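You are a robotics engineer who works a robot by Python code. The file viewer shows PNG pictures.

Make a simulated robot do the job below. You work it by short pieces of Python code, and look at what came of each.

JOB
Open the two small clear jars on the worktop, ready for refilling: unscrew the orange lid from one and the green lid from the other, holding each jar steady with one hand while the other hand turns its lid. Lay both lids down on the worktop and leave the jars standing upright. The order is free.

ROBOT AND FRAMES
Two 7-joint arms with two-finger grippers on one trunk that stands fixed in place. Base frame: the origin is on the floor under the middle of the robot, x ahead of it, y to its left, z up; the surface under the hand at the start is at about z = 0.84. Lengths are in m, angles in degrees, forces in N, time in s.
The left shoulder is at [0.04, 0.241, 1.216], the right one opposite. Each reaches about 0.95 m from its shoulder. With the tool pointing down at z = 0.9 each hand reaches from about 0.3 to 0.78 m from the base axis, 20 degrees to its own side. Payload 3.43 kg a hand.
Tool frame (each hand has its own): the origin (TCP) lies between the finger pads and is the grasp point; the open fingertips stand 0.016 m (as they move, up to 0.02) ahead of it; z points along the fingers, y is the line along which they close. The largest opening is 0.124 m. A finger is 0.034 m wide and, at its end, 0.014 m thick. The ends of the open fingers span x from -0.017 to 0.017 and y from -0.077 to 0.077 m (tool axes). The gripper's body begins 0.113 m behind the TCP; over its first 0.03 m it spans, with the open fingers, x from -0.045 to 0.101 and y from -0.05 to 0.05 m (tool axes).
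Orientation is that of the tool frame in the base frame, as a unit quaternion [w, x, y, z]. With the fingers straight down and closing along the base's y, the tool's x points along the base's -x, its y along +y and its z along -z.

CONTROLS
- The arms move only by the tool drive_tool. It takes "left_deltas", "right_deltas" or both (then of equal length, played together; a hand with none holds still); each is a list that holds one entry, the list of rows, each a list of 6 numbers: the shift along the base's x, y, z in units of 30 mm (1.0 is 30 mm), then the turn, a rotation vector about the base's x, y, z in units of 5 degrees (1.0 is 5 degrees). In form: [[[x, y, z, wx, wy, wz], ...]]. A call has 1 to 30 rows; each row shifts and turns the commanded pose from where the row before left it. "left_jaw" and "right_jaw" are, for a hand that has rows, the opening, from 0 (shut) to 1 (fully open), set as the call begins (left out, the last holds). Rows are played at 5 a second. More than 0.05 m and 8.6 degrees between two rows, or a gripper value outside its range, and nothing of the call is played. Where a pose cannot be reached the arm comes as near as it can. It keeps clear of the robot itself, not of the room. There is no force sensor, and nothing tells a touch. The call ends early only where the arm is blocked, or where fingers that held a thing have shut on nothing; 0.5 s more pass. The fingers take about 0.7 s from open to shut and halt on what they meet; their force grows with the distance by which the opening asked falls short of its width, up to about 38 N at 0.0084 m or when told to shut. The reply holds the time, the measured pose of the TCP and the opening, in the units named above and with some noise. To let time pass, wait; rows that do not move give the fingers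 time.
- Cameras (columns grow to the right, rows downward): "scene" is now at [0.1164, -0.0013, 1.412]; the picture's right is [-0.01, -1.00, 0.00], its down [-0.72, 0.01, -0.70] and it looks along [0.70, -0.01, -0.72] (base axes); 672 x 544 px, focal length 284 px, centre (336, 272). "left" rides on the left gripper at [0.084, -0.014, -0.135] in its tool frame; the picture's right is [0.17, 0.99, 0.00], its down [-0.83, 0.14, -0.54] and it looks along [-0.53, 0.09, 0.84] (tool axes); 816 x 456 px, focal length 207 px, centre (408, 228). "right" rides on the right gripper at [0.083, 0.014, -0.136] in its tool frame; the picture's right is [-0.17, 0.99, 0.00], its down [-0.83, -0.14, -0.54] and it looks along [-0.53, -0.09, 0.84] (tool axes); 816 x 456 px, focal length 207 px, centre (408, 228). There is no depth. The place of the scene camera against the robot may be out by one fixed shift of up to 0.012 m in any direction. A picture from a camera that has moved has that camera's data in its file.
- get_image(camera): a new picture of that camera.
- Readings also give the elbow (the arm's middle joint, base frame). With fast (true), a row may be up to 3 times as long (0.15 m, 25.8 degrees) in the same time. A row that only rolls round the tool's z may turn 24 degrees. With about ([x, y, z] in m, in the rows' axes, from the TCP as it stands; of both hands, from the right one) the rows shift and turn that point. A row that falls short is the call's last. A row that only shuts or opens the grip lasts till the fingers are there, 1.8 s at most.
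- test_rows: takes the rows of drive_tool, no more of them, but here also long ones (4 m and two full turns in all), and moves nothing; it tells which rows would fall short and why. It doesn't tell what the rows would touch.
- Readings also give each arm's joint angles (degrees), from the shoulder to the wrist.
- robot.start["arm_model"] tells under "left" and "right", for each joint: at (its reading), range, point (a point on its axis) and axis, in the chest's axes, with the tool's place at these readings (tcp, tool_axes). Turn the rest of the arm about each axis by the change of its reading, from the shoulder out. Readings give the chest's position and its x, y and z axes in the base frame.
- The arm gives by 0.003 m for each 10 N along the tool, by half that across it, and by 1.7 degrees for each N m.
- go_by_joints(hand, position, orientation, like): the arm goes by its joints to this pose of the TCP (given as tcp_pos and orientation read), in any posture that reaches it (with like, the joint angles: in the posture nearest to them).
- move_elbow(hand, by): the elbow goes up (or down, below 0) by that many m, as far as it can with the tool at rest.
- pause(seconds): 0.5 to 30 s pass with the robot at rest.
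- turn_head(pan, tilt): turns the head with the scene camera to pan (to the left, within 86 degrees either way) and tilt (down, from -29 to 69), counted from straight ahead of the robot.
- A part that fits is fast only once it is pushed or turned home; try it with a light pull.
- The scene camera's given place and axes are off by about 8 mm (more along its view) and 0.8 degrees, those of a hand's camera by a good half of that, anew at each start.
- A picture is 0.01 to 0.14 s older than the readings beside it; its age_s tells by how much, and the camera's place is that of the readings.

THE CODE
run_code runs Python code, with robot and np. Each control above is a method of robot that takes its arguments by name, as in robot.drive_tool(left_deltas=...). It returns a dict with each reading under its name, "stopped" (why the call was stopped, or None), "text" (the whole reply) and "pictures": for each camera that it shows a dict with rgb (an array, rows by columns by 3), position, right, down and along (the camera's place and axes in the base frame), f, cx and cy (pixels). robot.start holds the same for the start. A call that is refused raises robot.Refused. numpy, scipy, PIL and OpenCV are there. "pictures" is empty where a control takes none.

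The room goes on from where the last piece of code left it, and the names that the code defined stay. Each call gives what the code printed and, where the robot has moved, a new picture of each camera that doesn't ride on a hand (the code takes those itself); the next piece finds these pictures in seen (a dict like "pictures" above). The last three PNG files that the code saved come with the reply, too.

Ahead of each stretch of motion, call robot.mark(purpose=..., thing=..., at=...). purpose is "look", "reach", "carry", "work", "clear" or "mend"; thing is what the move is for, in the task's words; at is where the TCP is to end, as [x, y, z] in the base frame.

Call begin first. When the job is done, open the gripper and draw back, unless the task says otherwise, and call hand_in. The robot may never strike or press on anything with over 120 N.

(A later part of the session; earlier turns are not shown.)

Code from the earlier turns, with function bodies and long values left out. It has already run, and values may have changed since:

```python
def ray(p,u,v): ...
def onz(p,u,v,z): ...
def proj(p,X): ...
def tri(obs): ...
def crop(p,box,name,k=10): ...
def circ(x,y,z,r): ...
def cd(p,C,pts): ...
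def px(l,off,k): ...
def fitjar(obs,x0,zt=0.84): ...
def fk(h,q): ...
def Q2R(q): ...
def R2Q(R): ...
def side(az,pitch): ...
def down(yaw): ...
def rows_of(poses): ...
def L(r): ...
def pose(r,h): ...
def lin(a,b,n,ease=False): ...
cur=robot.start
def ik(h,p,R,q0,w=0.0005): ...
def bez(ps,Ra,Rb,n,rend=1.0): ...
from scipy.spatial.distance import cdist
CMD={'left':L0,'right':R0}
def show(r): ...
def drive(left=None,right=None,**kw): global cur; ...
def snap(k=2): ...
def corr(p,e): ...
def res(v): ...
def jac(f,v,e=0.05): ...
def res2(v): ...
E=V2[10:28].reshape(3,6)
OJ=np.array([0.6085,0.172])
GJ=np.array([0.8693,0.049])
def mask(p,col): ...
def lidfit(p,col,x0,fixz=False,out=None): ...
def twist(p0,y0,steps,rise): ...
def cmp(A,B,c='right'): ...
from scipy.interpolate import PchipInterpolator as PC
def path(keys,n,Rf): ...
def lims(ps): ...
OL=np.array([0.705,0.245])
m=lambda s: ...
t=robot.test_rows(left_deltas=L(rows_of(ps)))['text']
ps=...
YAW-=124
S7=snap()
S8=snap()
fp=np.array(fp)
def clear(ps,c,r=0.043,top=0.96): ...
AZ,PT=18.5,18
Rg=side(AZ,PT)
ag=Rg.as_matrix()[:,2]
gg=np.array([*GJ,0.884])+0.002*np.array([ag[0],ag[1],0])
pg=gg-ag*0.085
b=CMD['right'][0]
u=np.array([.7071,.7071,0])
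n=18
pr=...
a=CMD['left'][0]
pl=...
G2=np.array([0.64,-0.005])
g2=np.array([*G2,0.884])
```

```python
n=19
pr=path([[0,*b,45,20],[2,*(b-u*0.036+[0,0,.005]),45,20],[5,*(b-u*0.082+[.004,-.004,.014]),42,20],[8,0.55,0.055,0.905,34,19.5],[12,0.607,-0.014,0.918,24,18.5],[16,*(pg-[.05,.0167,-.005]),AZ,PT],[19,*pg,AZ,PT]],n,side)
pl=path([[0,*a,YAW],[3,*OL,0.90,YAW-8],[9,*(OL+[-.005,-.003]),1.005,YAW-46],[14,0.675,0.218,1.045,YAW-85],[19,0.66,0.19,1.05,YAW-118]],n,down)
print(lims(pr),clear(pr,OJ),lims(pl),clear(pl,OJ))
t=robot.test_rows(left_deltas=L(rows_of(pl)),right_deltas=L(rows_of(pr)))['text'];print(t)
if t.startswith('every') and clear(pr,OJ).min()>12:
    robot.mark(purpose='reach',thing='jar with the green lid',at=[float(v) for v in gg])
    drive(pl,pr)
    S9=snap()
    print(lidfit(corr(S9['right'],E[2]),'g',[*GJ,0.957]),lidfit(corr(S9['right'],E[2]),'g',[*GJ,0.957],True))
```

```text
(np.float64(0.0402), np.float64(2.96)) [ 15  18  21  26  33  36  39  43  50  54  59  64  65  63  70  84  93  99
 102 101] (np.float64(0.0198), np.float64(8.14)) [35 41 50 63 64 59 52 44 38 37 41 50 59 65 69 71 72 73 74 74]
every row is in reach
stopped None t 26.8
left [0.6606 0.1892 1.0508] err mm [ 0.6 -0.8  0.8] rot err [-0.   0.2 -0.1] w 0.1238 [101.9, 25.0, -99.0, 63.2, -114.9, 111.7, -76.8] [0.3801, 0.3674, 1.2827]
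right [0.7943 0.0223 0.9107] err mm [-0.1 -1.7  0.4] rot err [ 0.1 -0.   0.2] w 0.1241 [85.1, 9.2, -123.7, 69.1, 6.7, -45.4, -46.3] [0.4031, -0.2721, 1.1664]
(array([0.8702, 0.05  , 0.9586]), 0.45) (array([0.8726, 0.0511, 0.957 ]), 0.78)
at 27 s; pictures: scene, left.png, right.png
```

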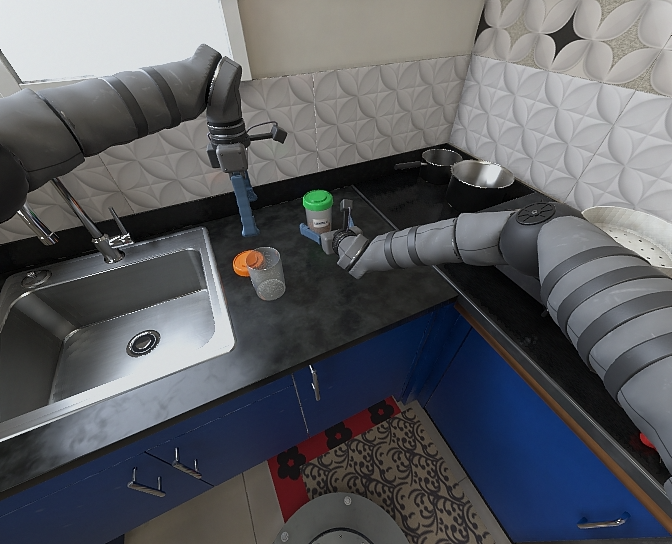

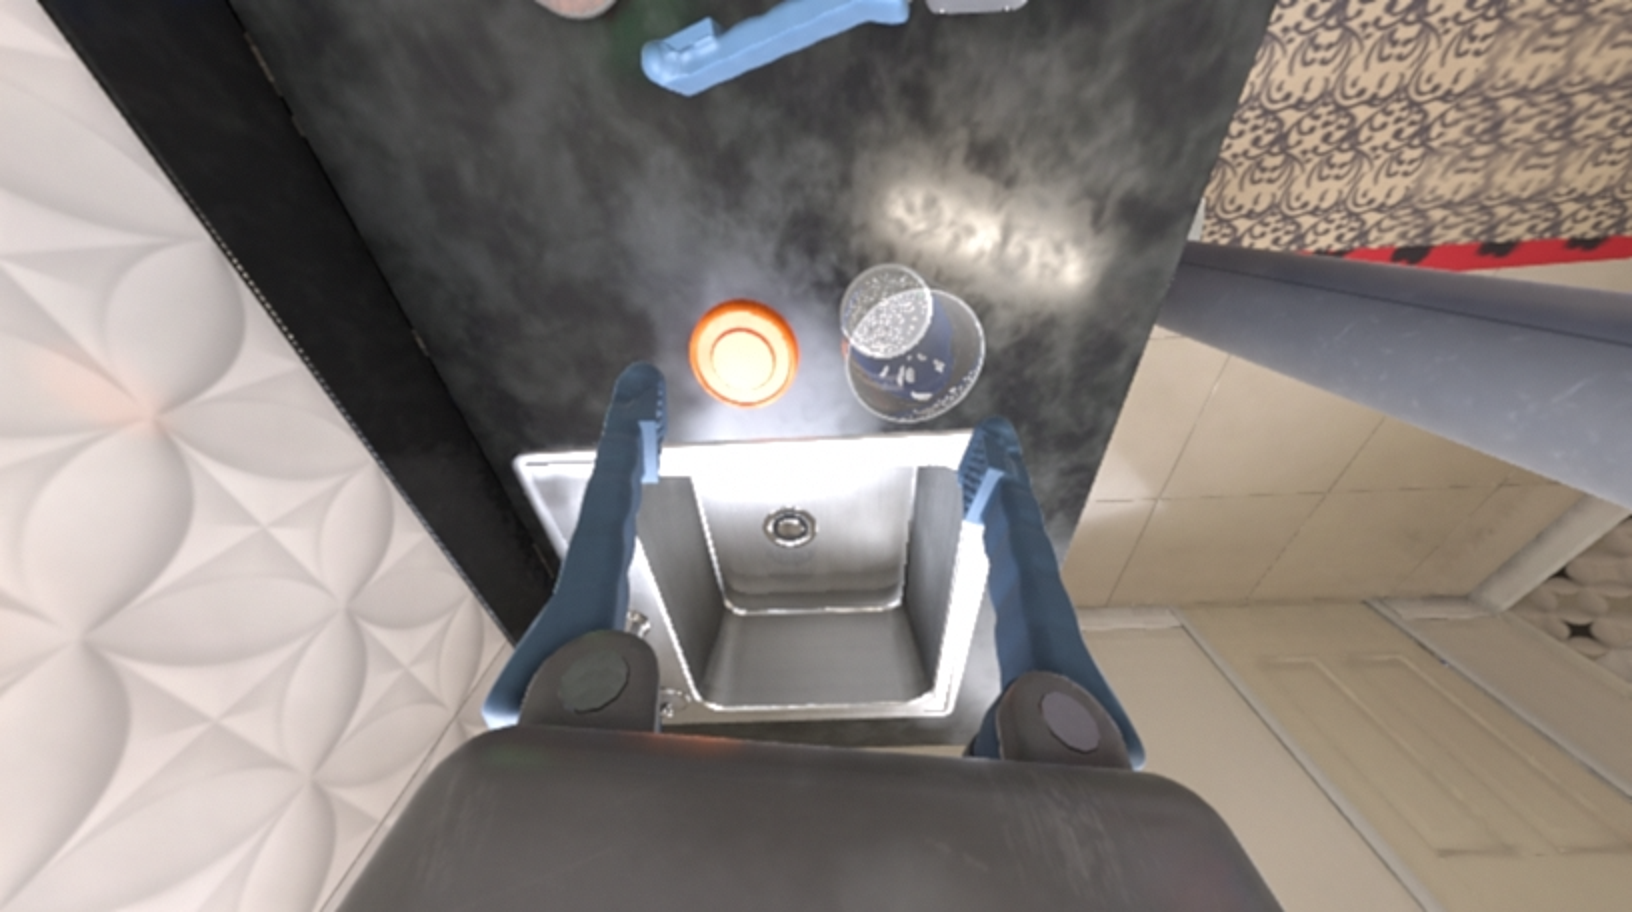

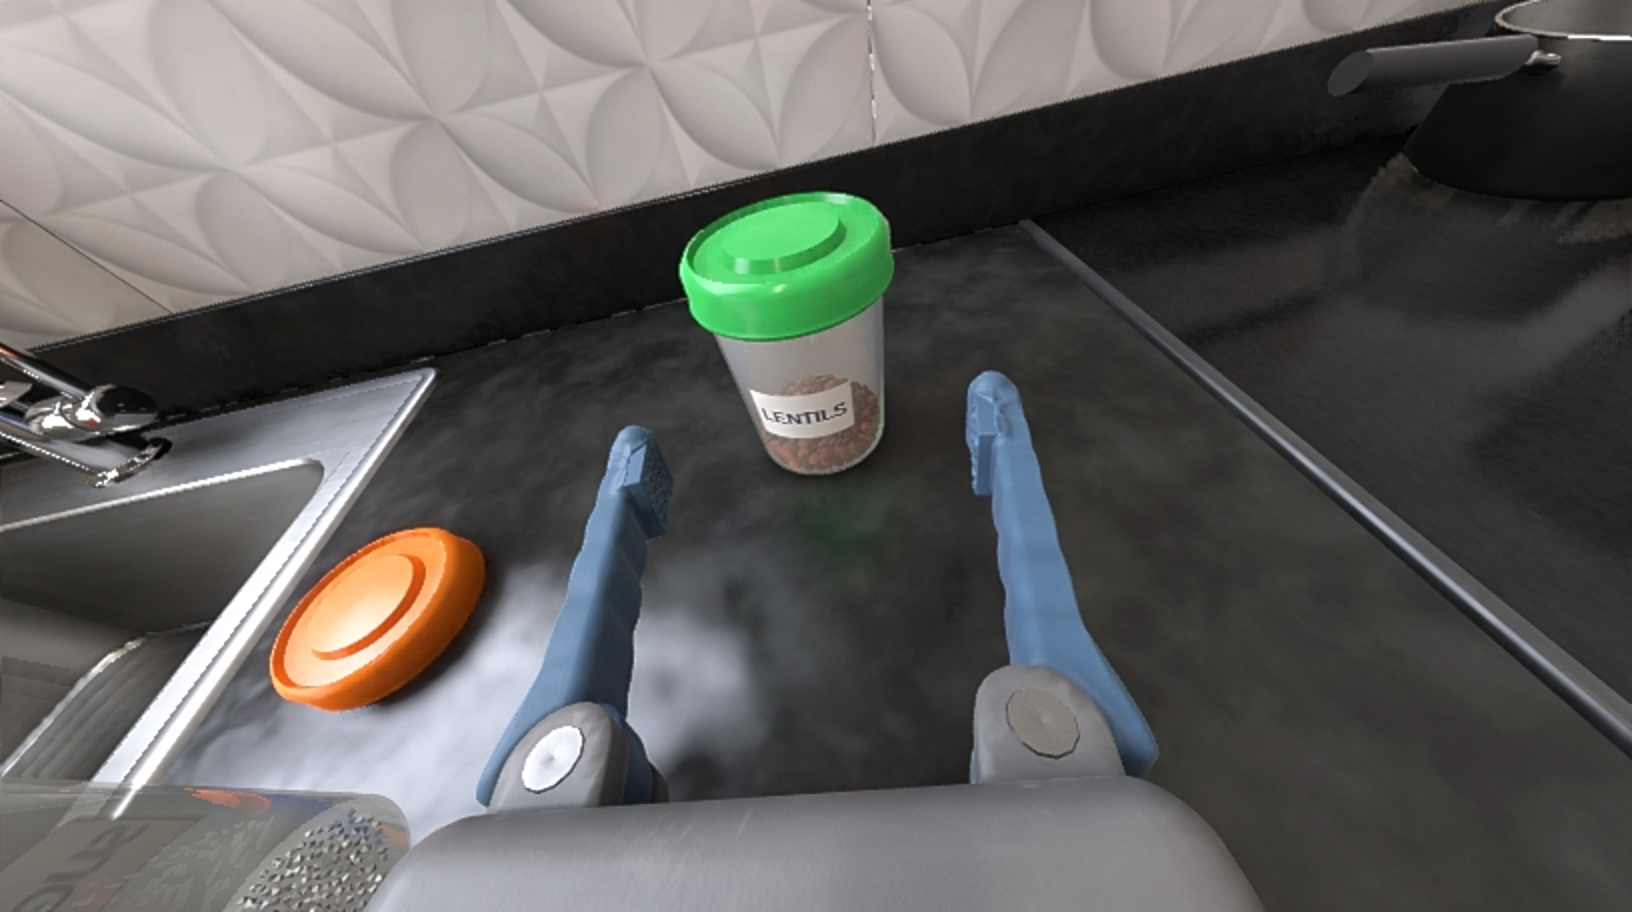

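```python
YAW-=118
GJ=np.array([0.8702,0.050])
gg=np.array([*GJ,0.884])+0.002*np.array([ag[0],ag[1],0])+[0,0.0005,0]
ps=lin(CMD['right'],(gg,Rg),7,True)
t=robot.test_rows(right_deltas=L(rows_of(ps)))['text'];print(t)
if t.startswith('every'):
    robot.mark(purpose='reach',thing='jar with the green lid',at=[float(v) for v in gg])
    drive(right=ps)
    if not cur['stopped'] and np.linalg.norm(pose(cur,'right')[0]-gg)<0.004:
        drive(right=[CMD['right']]*2,right_jaw=0.0)
    S10=snap()
    print(lidfit(corr(S10['right'],E[2]),'g',[*GJ,0.957]))
```

```text
every row is in reach
stopped None t 28.6
left [0.6606 0.1894 1.0509] err mm [ 0.6 -0.6  0.9] rot err [-0.   0.2  0. ] w 0.1238 [102.0, 25.0, -99.0, 63.2, -114.9, 111.7, -76.8] [0.3801, 0.3674, 1.2827]
right [0.8728 0.0495 0.8842] err mm [ 0.8 -1.6  0.2] rot err [-0.   0.1  0.1] w 0.1241 [73.6, -9.3, -124.5, 22.3, -7.0, -16.4, -46.1] [0.3771, -0.1553, 1.0962]
stopped None t 30.3
left [0.6605 0.1895 1.0509] err mm [ 0.5 -0.5  0.9] rot err [-0.   0.2  0.2] w 0.1238 [101.9, 25.0, -99.0, 63.2, -114.9, 111.7, -76.8] [0.3801, 0.3674, 1.2827]
right [0.8728 0.0496 0.8842] err mm [ 0.8 -1.5  0.2] rot err [-0.  -0.   0.1] w 0.0773 [73.6, -9.4, -124.5, 22.2, -7.1, -16.4, -46.1] [0.3765, -0.1557, 1.0987]
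(array([0.8704, 0.0503, 0.9562]), 1.28)
at 30 s; pictures: scene, left.png, right.png
```

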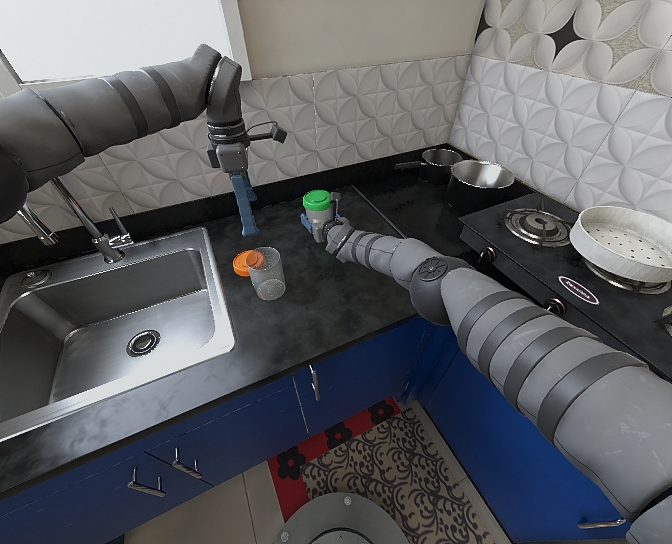

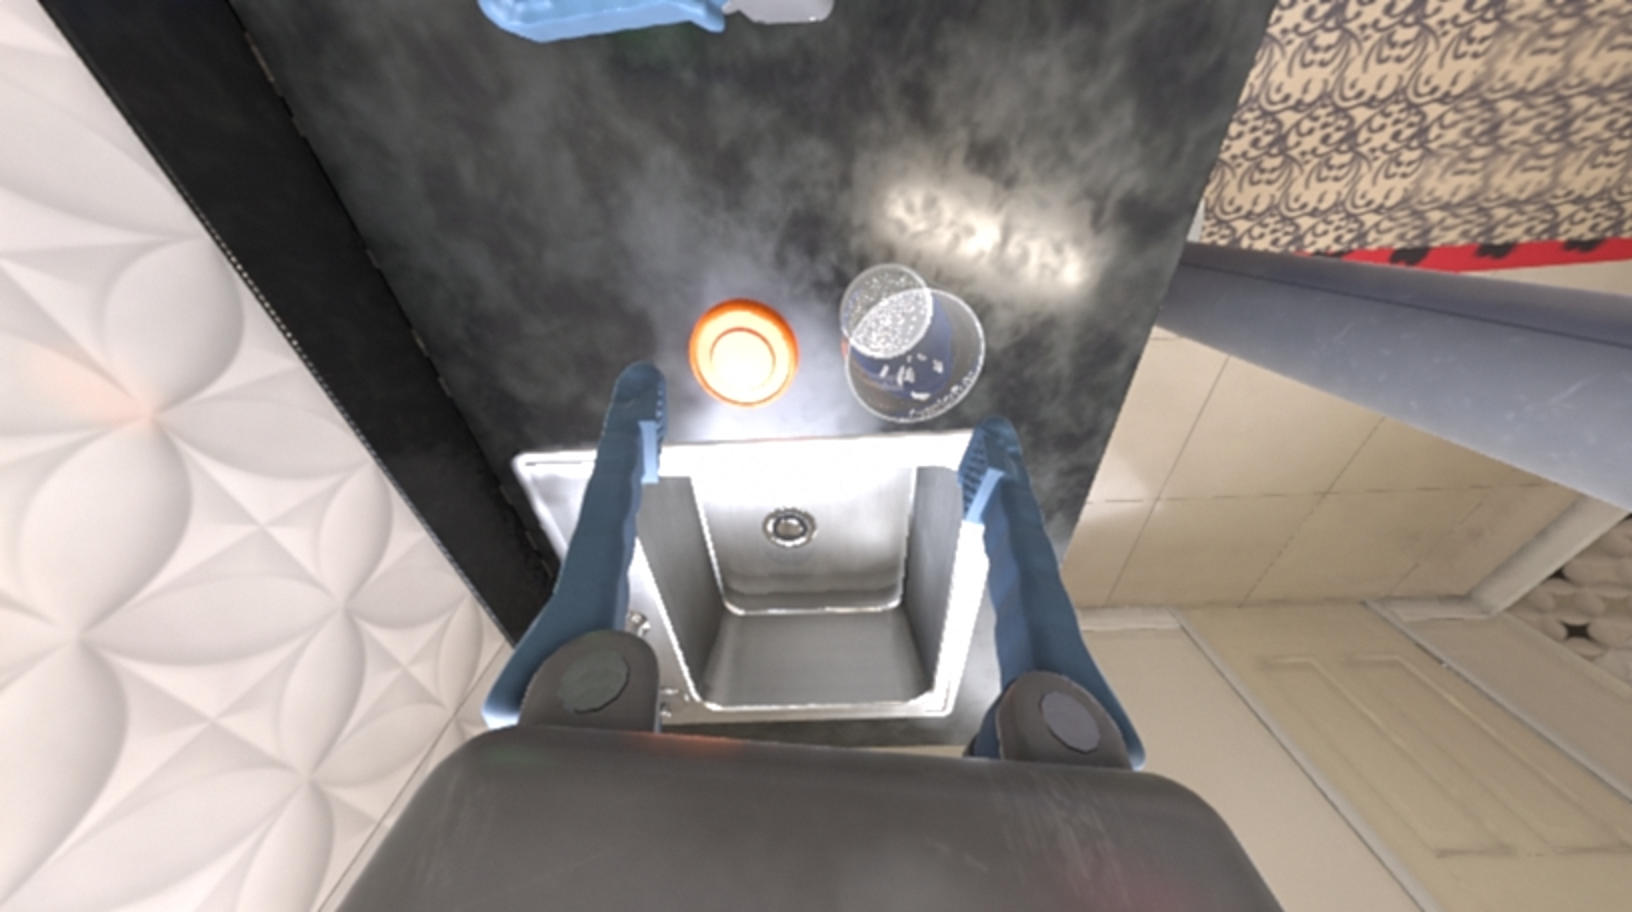

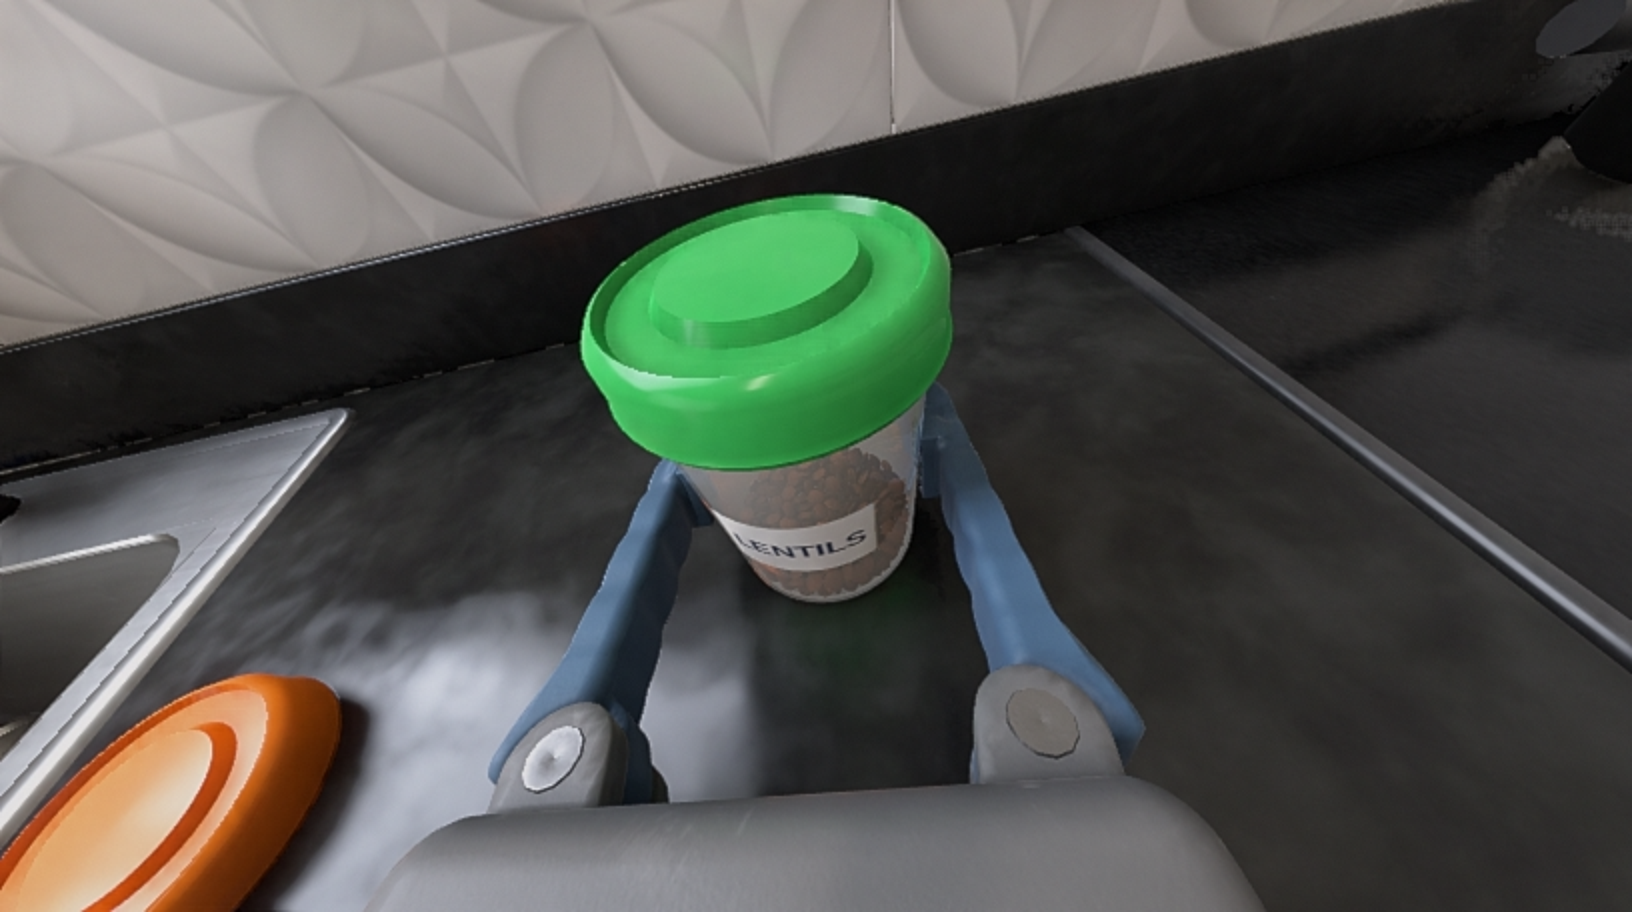

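```python
n=18;Y0=177;AZ2=25
g2=np.array([*G2,0.884])+0.002*np.array([np.cos(np.radians(AZ2)),np.sin(np.radians(AZ2)),0])
mm=lambda s:gg[:2]+(g2[:2]-gg[:2])*s
pr=path([[0,*gg,AZ,PT],[3,*mm(.03),0.899,AZ,PT],[7,*mm(.45),0.907,21,PT],[12,*mm(.97),0.897,AZ2,PT],[14,*mm(1),0.888,AZ2,PT],[16,*g2,AZ2,PT],[18,*g2,AZ2,PT]],n,side)
a=CMD['left'][0];ml=lambda s:a[:2]+(G2-a[:2])*s
pl=path([[0,*a,YAW],[2,*ml(.01),1.05,YAW-11],[7,*ml(.13),1.05,YAW-49],[12,*ml(.6),1.04,YAW-85],[16,*ml(.96),1.02,Y0+2],[18,*G2,1.005,Y0]],n,down)
cam=lambda s:np.array([[x,s*0.016+y,z] for x,z in((.066,-.147),(.1,-.125),(.121,-.159),(.088,-.18),(.083,-.136),(.11,-.14),(.115,-.2)) for y in(-.022,0,.022)])
def hh(pl,pr): return (np.array([cdist(a[0]+a[1].apply(np.vstack([fp,cam(-1)])),b[0]+b[1].apply(np.vstack([fp,cam(1)]))).min() for a,b in zip(pl,pr)])*1000).round().astype(int)
print(lims(pr),lims(pl),clear(pr,OJ),clear(pl,OJ),hh(pl,pr),sep='\n')
t=robot.test_rows(left_deltas=L(rows_of(pl)),right_deltas=L(rows_of(pr)))['text'];print(t)
if t.startswith('every') and hh(pl,pr).min()>35 and lims(pl)[1]<8.6:
    robot.mark(purpose='carry',thing='jar with the green lid',at=[float(v) for v in g2])
    drive(pl,pr);YAW=Y0
    S11=snap()
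    for c,i in(('left',1),('right',2)):
        for fz in(False,True): print(c,lidfit(corr(S11[c],E[i]),'g',[*G2,0.957],fz))
```

```text
(np.float64(0.0314), np.float64(1.05))
(np.float64(0.0221), np.float64(8.02))
[100 100 100 100  99  99  97  91  83  73  63  58  57  57  57  57  57  57
  57]
[74 74 74 74 74 74 74 74 73 72 70 67 64 61 60 64 67 67 65]
[137 129 119 108  98  89  88  91  96 100  99  98  92  79  64  51  45  42
  41]
every row is in reach
stopped None t 34.4
left [ 0.639  -0.0048  1.0059] err mm [-1.   0.2  0.9] rot err [ 0.2 -0.1  0.1] w 0.1238 [100.0, 2.9, -104.0, 55.0, -106.4, 102.6, -164.7] [0.4024, 0.228, 1.2726]
right [ 0.6422 -0.0056  0.8831] err mm [ 0.4 -1.4 -0.9] rot err [-0.1  0.1 -0.1] w 0.0773 [80.3, 26.0, -120.8, 102.4, -0.2, -64.1, -46.5] [0.3725, -0.3771, 1.1443]
left (array([ 0.6393, -0.0063,  0.9591]), 0.38)
left (array([ 0.6399, -0.0062,  0.957 ]), 0.51)
right (array([ 0.6394, -0.0046,  0.956 ]), 1.59)
right (array([ 0.6387, -0.0049,  0.957 ]), 0.92)
at 34 s; pictures: scene, left.png, right.png
```

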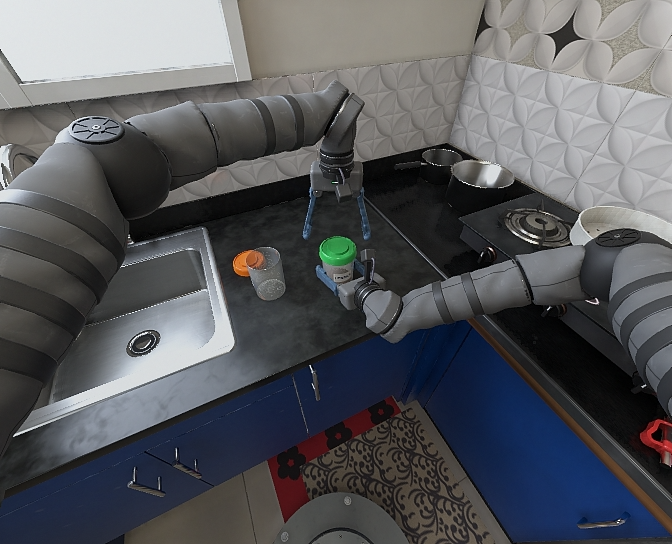

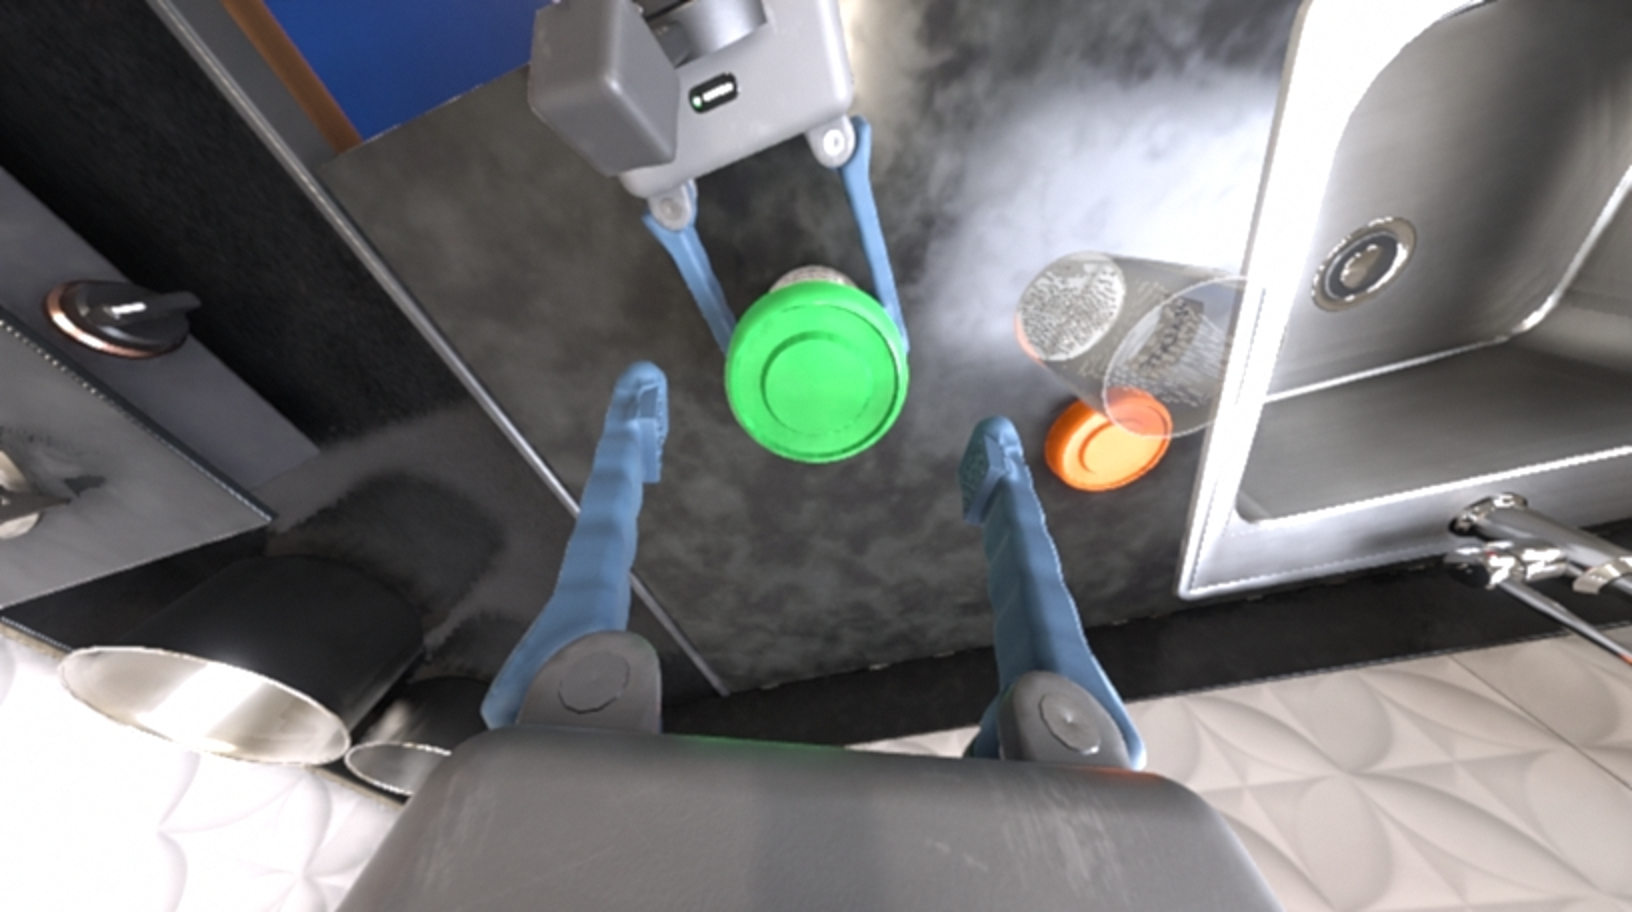

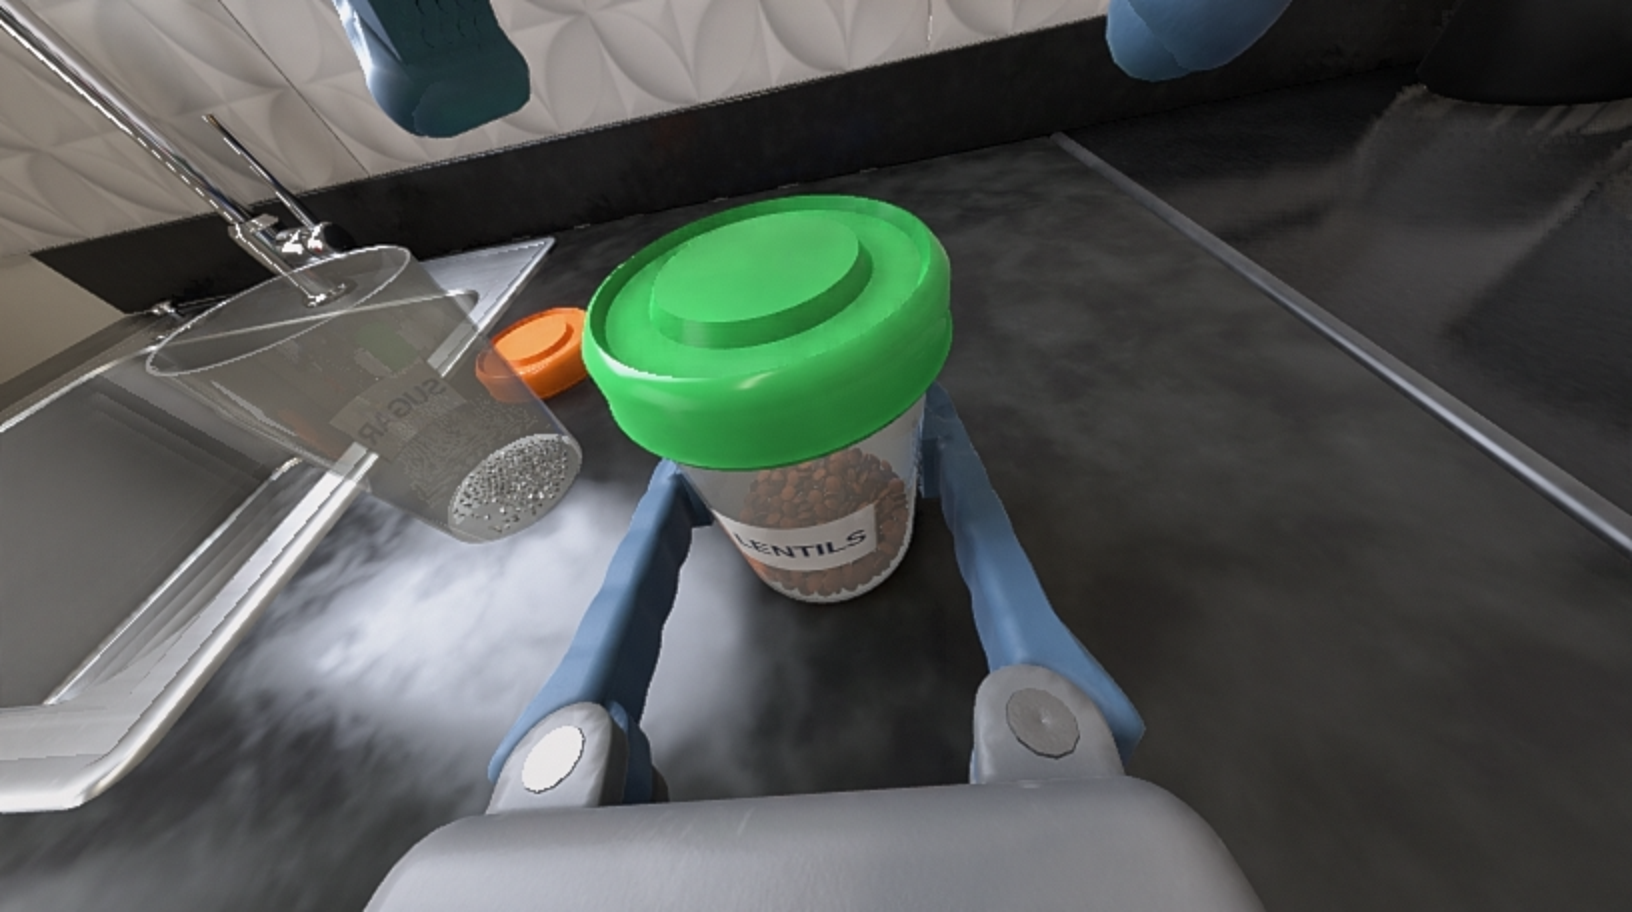

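```python
p0=np.array([0.6398,-0.0058,0.952])
dn=lin(CMD['left'],(p0,down(YAW)),4,True)
st=[4,8,12,16]+[18]*16+[12]
tw=twist(p0,YAW,st,0.0035)
t=robot.test_rows(left_deltas=L(rows_of(dn+tw[1:])))['text'];print(t,sum(st),hh(tw,[CMD['right']]*len(tw)))
if t.startswith('every'):
    robot.mark(purpose='reach',thing='green lid',at=[float(v) for v in p0])
    drive(left=dn)
    drive(left=[CMD['left']]*2,left_jaw=0.0)
    S12=snap()
    if 0.086<cur['left_width']<0.095 and not cur['stopped']:
        robot.mark(purpose='work',thing='green lid',at=[float(v) for v in tw[-1][0]])
        drive(left=tw);YAW+=sum(st)
        S13=snap();cmp(S12,S13)
```

```text
every row is in reach 340 [16 17 21 26 23 17 13 14 20 16 17 14 19 27 25 18 15 15 19 16 18 15]
stopped None t 35.5
left [ 0.6401 -0.0053  0.954 ] err mm [0.3 0.5 2. ] rot err [ 0.2 -0.   0.1] w 0.1238 [95.3, 2.9, -104.7, 55.2, -107.4, 97.8, -161.8] [0.409, 0.2293, 1.2442]
right [ 0.6422 -0.0054  0.8831] err mm [ 0.4 -1.2 -0.9] rot err [-0.1  0.1 -0.1] w 0.0773 [80.3, 25.9, -120.8, 102.4, -0.2, -64.1, -46.5] [0.3725, -0.3771, 1.1443]
stopped None t 36.9
left [ 0.6392 -0.0066  0.9542] err mm [-0.6 -0.8  2.2] rot err [ 0.2 -0.3  0.1] w 0.0899 [95.3, 2.8, -104.6, 55.2, -107.4, 97.7, -161.9] [0.409, 0.2293, 1.2442]
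right [ 0.6421 -0.0052  0.8831] err mm [ 0.3 -1.  -0.9] rot err [-0.3  0.   0.1] w 0.0773 [80.4, 25.9, -120.9, 102.4, -0.1, -64.2, -46.6] [0.3725, -0.3771, 1.1443]
stopped None t 41.6
left [ 0.6404 -0.0049  0.957 ] err mm [0.6 0.9 1.7] rot err [ 0.1 -0.1  0.3] w 0.0899 [81.4, 2.9, -74.5, 55.4, -146.8, 120.0, 166.7] [0.4021, 0.2294, 1.1669]
right [ 0.6429 -0.0041  0.8845] err mm [1.1 0.1 0.5] rot err [-0.2 -0.  -0. ] w 0.0773 [80.2, 25.7, -120.8, 102.3, -0.3, -64.2, -46.5] [0.3736, -0.3749, 1.1414]
at 42 s; pictures: scene, left.png, right.png, a.png
```

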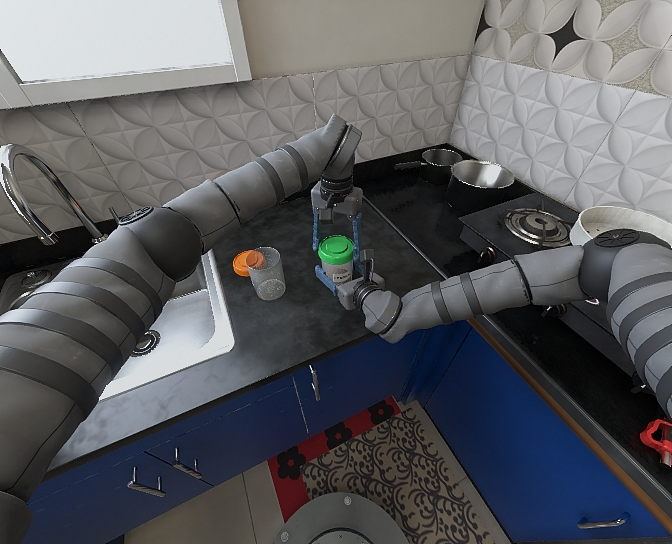

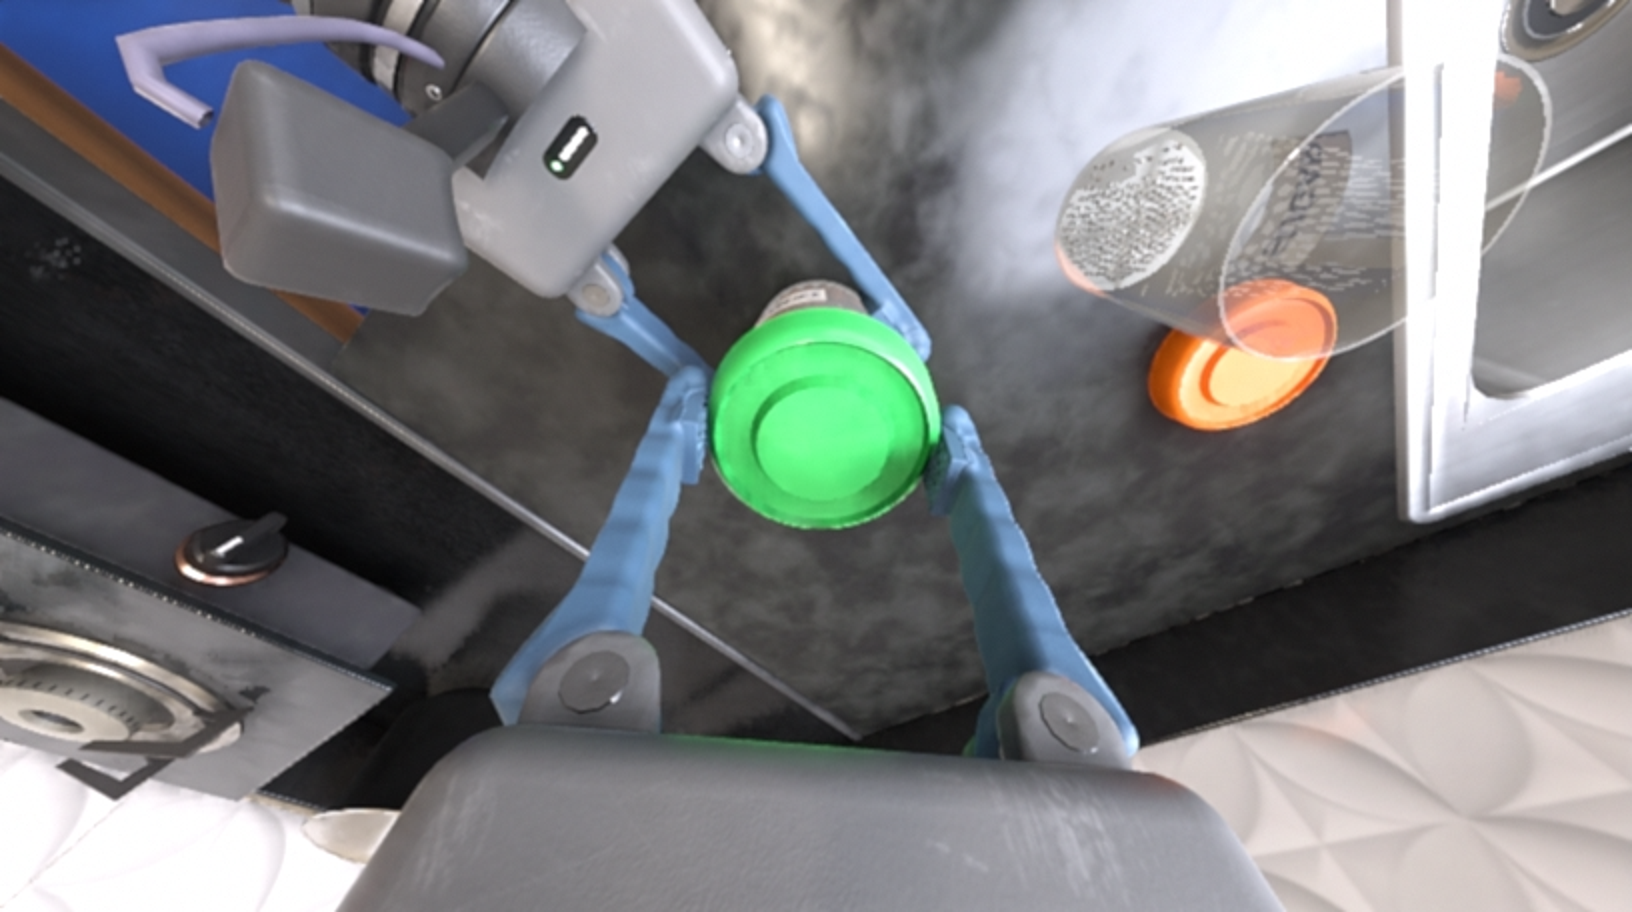

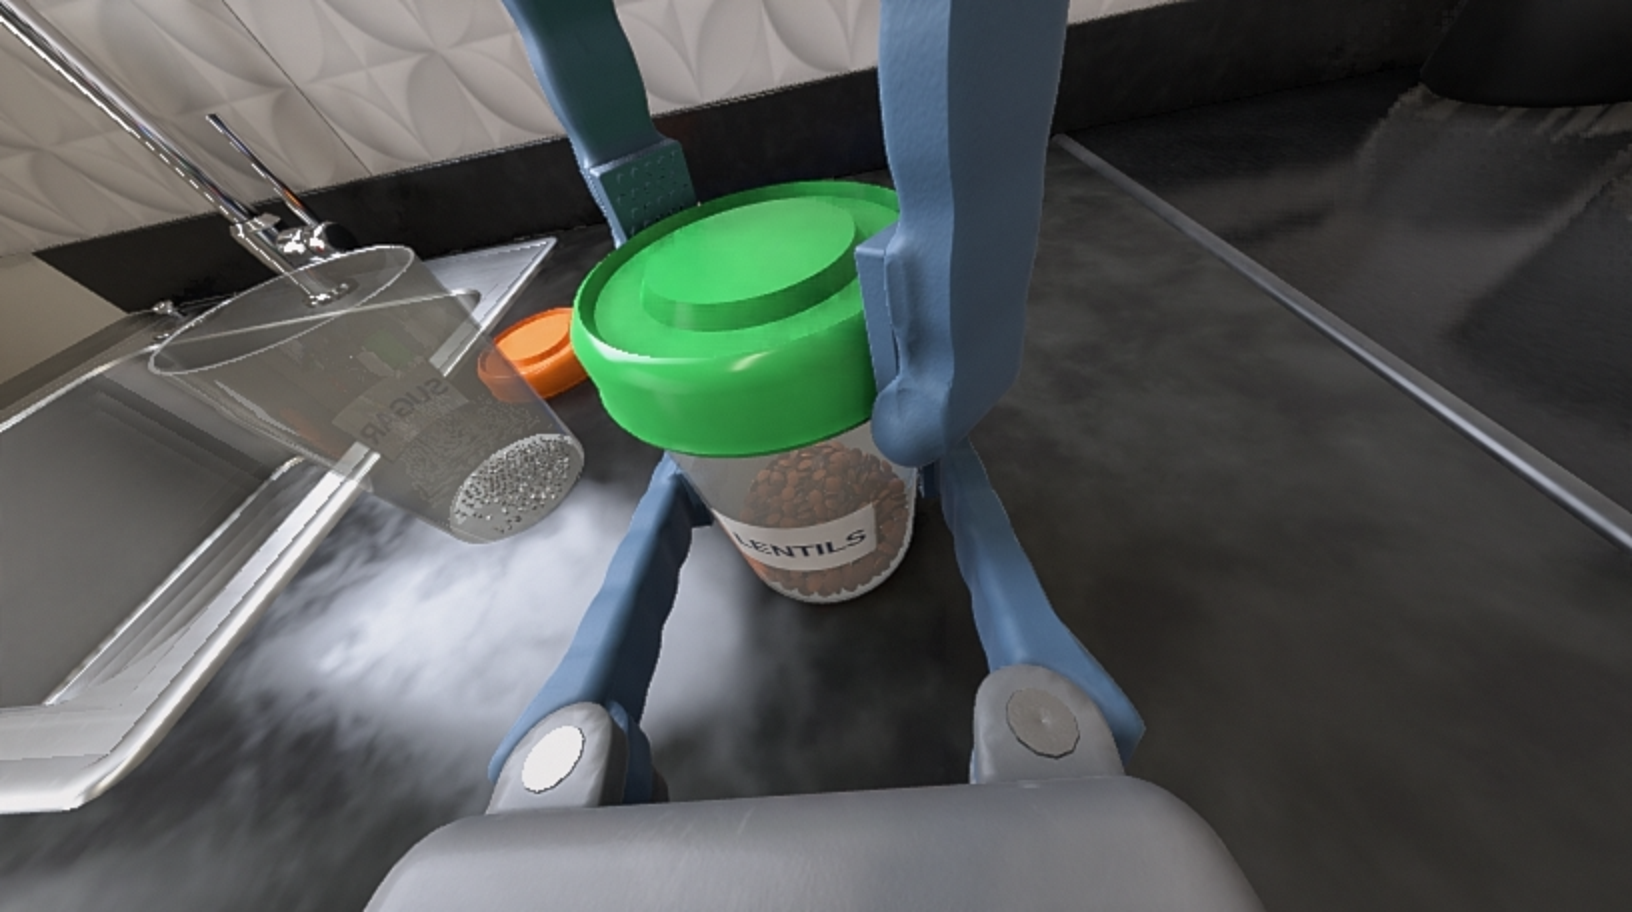

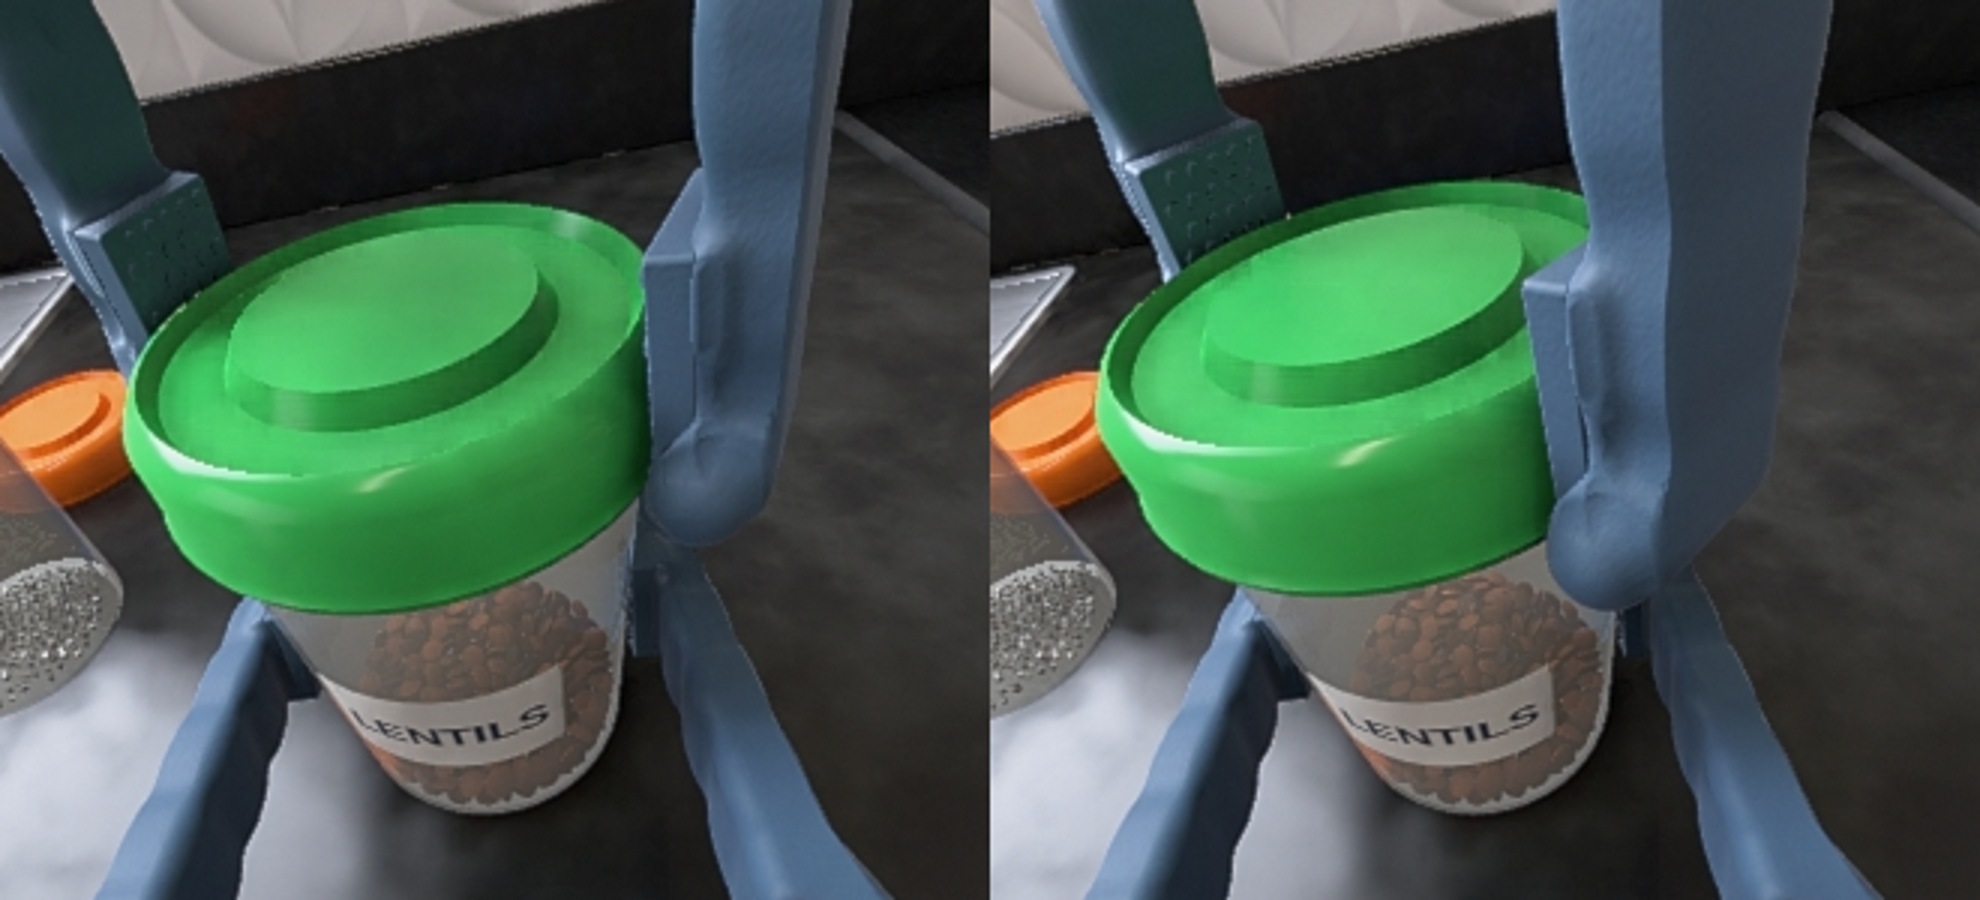

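```python
a=CMD['left']
robot.mark(purpose='work',thing='green lid',at=[float(v) for v in a[0]+[0,0,0.005]])
drive(left=lin(a,(a[0]+[0,0,0.005],a[1]),2))
S14=snap();cmp(S13,S14)
# candidate places for the lid
best=[]
for x in np.arange(0.46,0.76,0.01):
  for y in np.arange(-0.12,0.2,0.01):
    if np.hypot(x-.04,y-.243)>0.682: continue
    c=np.array([x,y])
    d=min(np.linalg.norm(c-OJ),np.linalg.norm(c-G2),np.linalg.norm(c-OL))-.089
    e=min((c-[.393,.071])@[.902,.432]-.06,(c-[.437,.223])@[.454,-.891]-.06)
    if min(d,e)<0.025: continue
    for yw in range(400,521,15):
        p=[(np.array([x,y,z]),down(yw)) for z in(.858,.92)]
        sc=min(d*1000,e*1000,clear(p,OJ).min(),clear(p,G2).min(),clear(p,OL,.046,.857).min(),hh(p,[CMD['right']]*2).min()-10)
        best.append((round(sc),round(x,2),round(y,2),yw))
print([tuple(map(float,b)) for b in sorted(best)[::-1][:20]]);print([tuple(map(float,b)) for b in sorted(best)[::-1] if b[1]>.65][:8])
```

```text
stopped None t 42.3
left [ 0.64   -0.0065  0.9632] err mm [ 0.2 -0.7  2.9] rot err [ 0.1 -0.   0.2] w 0.0899 [81.9, 2.8, -74.6, 55.2, -146.6, 120.5, 166.2] [0.4069, 0.2303, 1.1729]
right [ 0.6428 -0.0046  0.8835] err mm [ 1.  -0.4 -0.5] rot err [-0.1  0.1 -0.1] w 0.0773 [80.3, 25.8, -120.8, 102.3, -0.4, -64.1, -46.5] [0.3753, -0.3795, 1.143]
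[(39.0, 0.48, 0.13, 400.0), (35.0, 0.48, 0.12, 400.0), (35.0, 0.47, 0.13, 520.0), (35.0, 0.47, 0.13, 415.0), (35.0, 0.47, 0.13, 400.0), (33.0, 0.49, 0.13, 400.0), (33.0, 0.48, 0.14, 400.0), (33.0, 0.48, 0.12, 415.0), (33.0, 0.47, 0.13, 505.0), (33.0, 0.47, 0.13, 430.0), (31.0, 0.48, 0.11, 520.0), (31.0, 0.48, 0.11, 430.0), (31.0, 0.48, 0.1, 445.0), (31.0, 0.47, 0.12, 520.0), (31.0, 0.47, 0.12, 505.0), (31.0, 0.47, 0.12, 430.0), (31.0, 0.47, 0.12, 415.0), (31.0, 0.47, 0.12, 400.0), (30.0, 0.49, 0.12, 400.0), (30.0, 0.48, 0.1, 505.0)]
[(11.0, 0.71, 0.12, 505.0), (10.0, 0.71, 0.12, 460.0), (9.0, 0.71, 0.12, 475.0), (8.0, 0.71, 0.12, 490.0), (5.0, 0.7, 0.1, 445.0), (3.0, 0.71, 0.12, 520.0), (3.0, 0.7, 0.1, 475.0), (1.0, 0.7, 0.1, 505.0)]
at 42 s; pictures: scene, left.png, right.png, a.png
```

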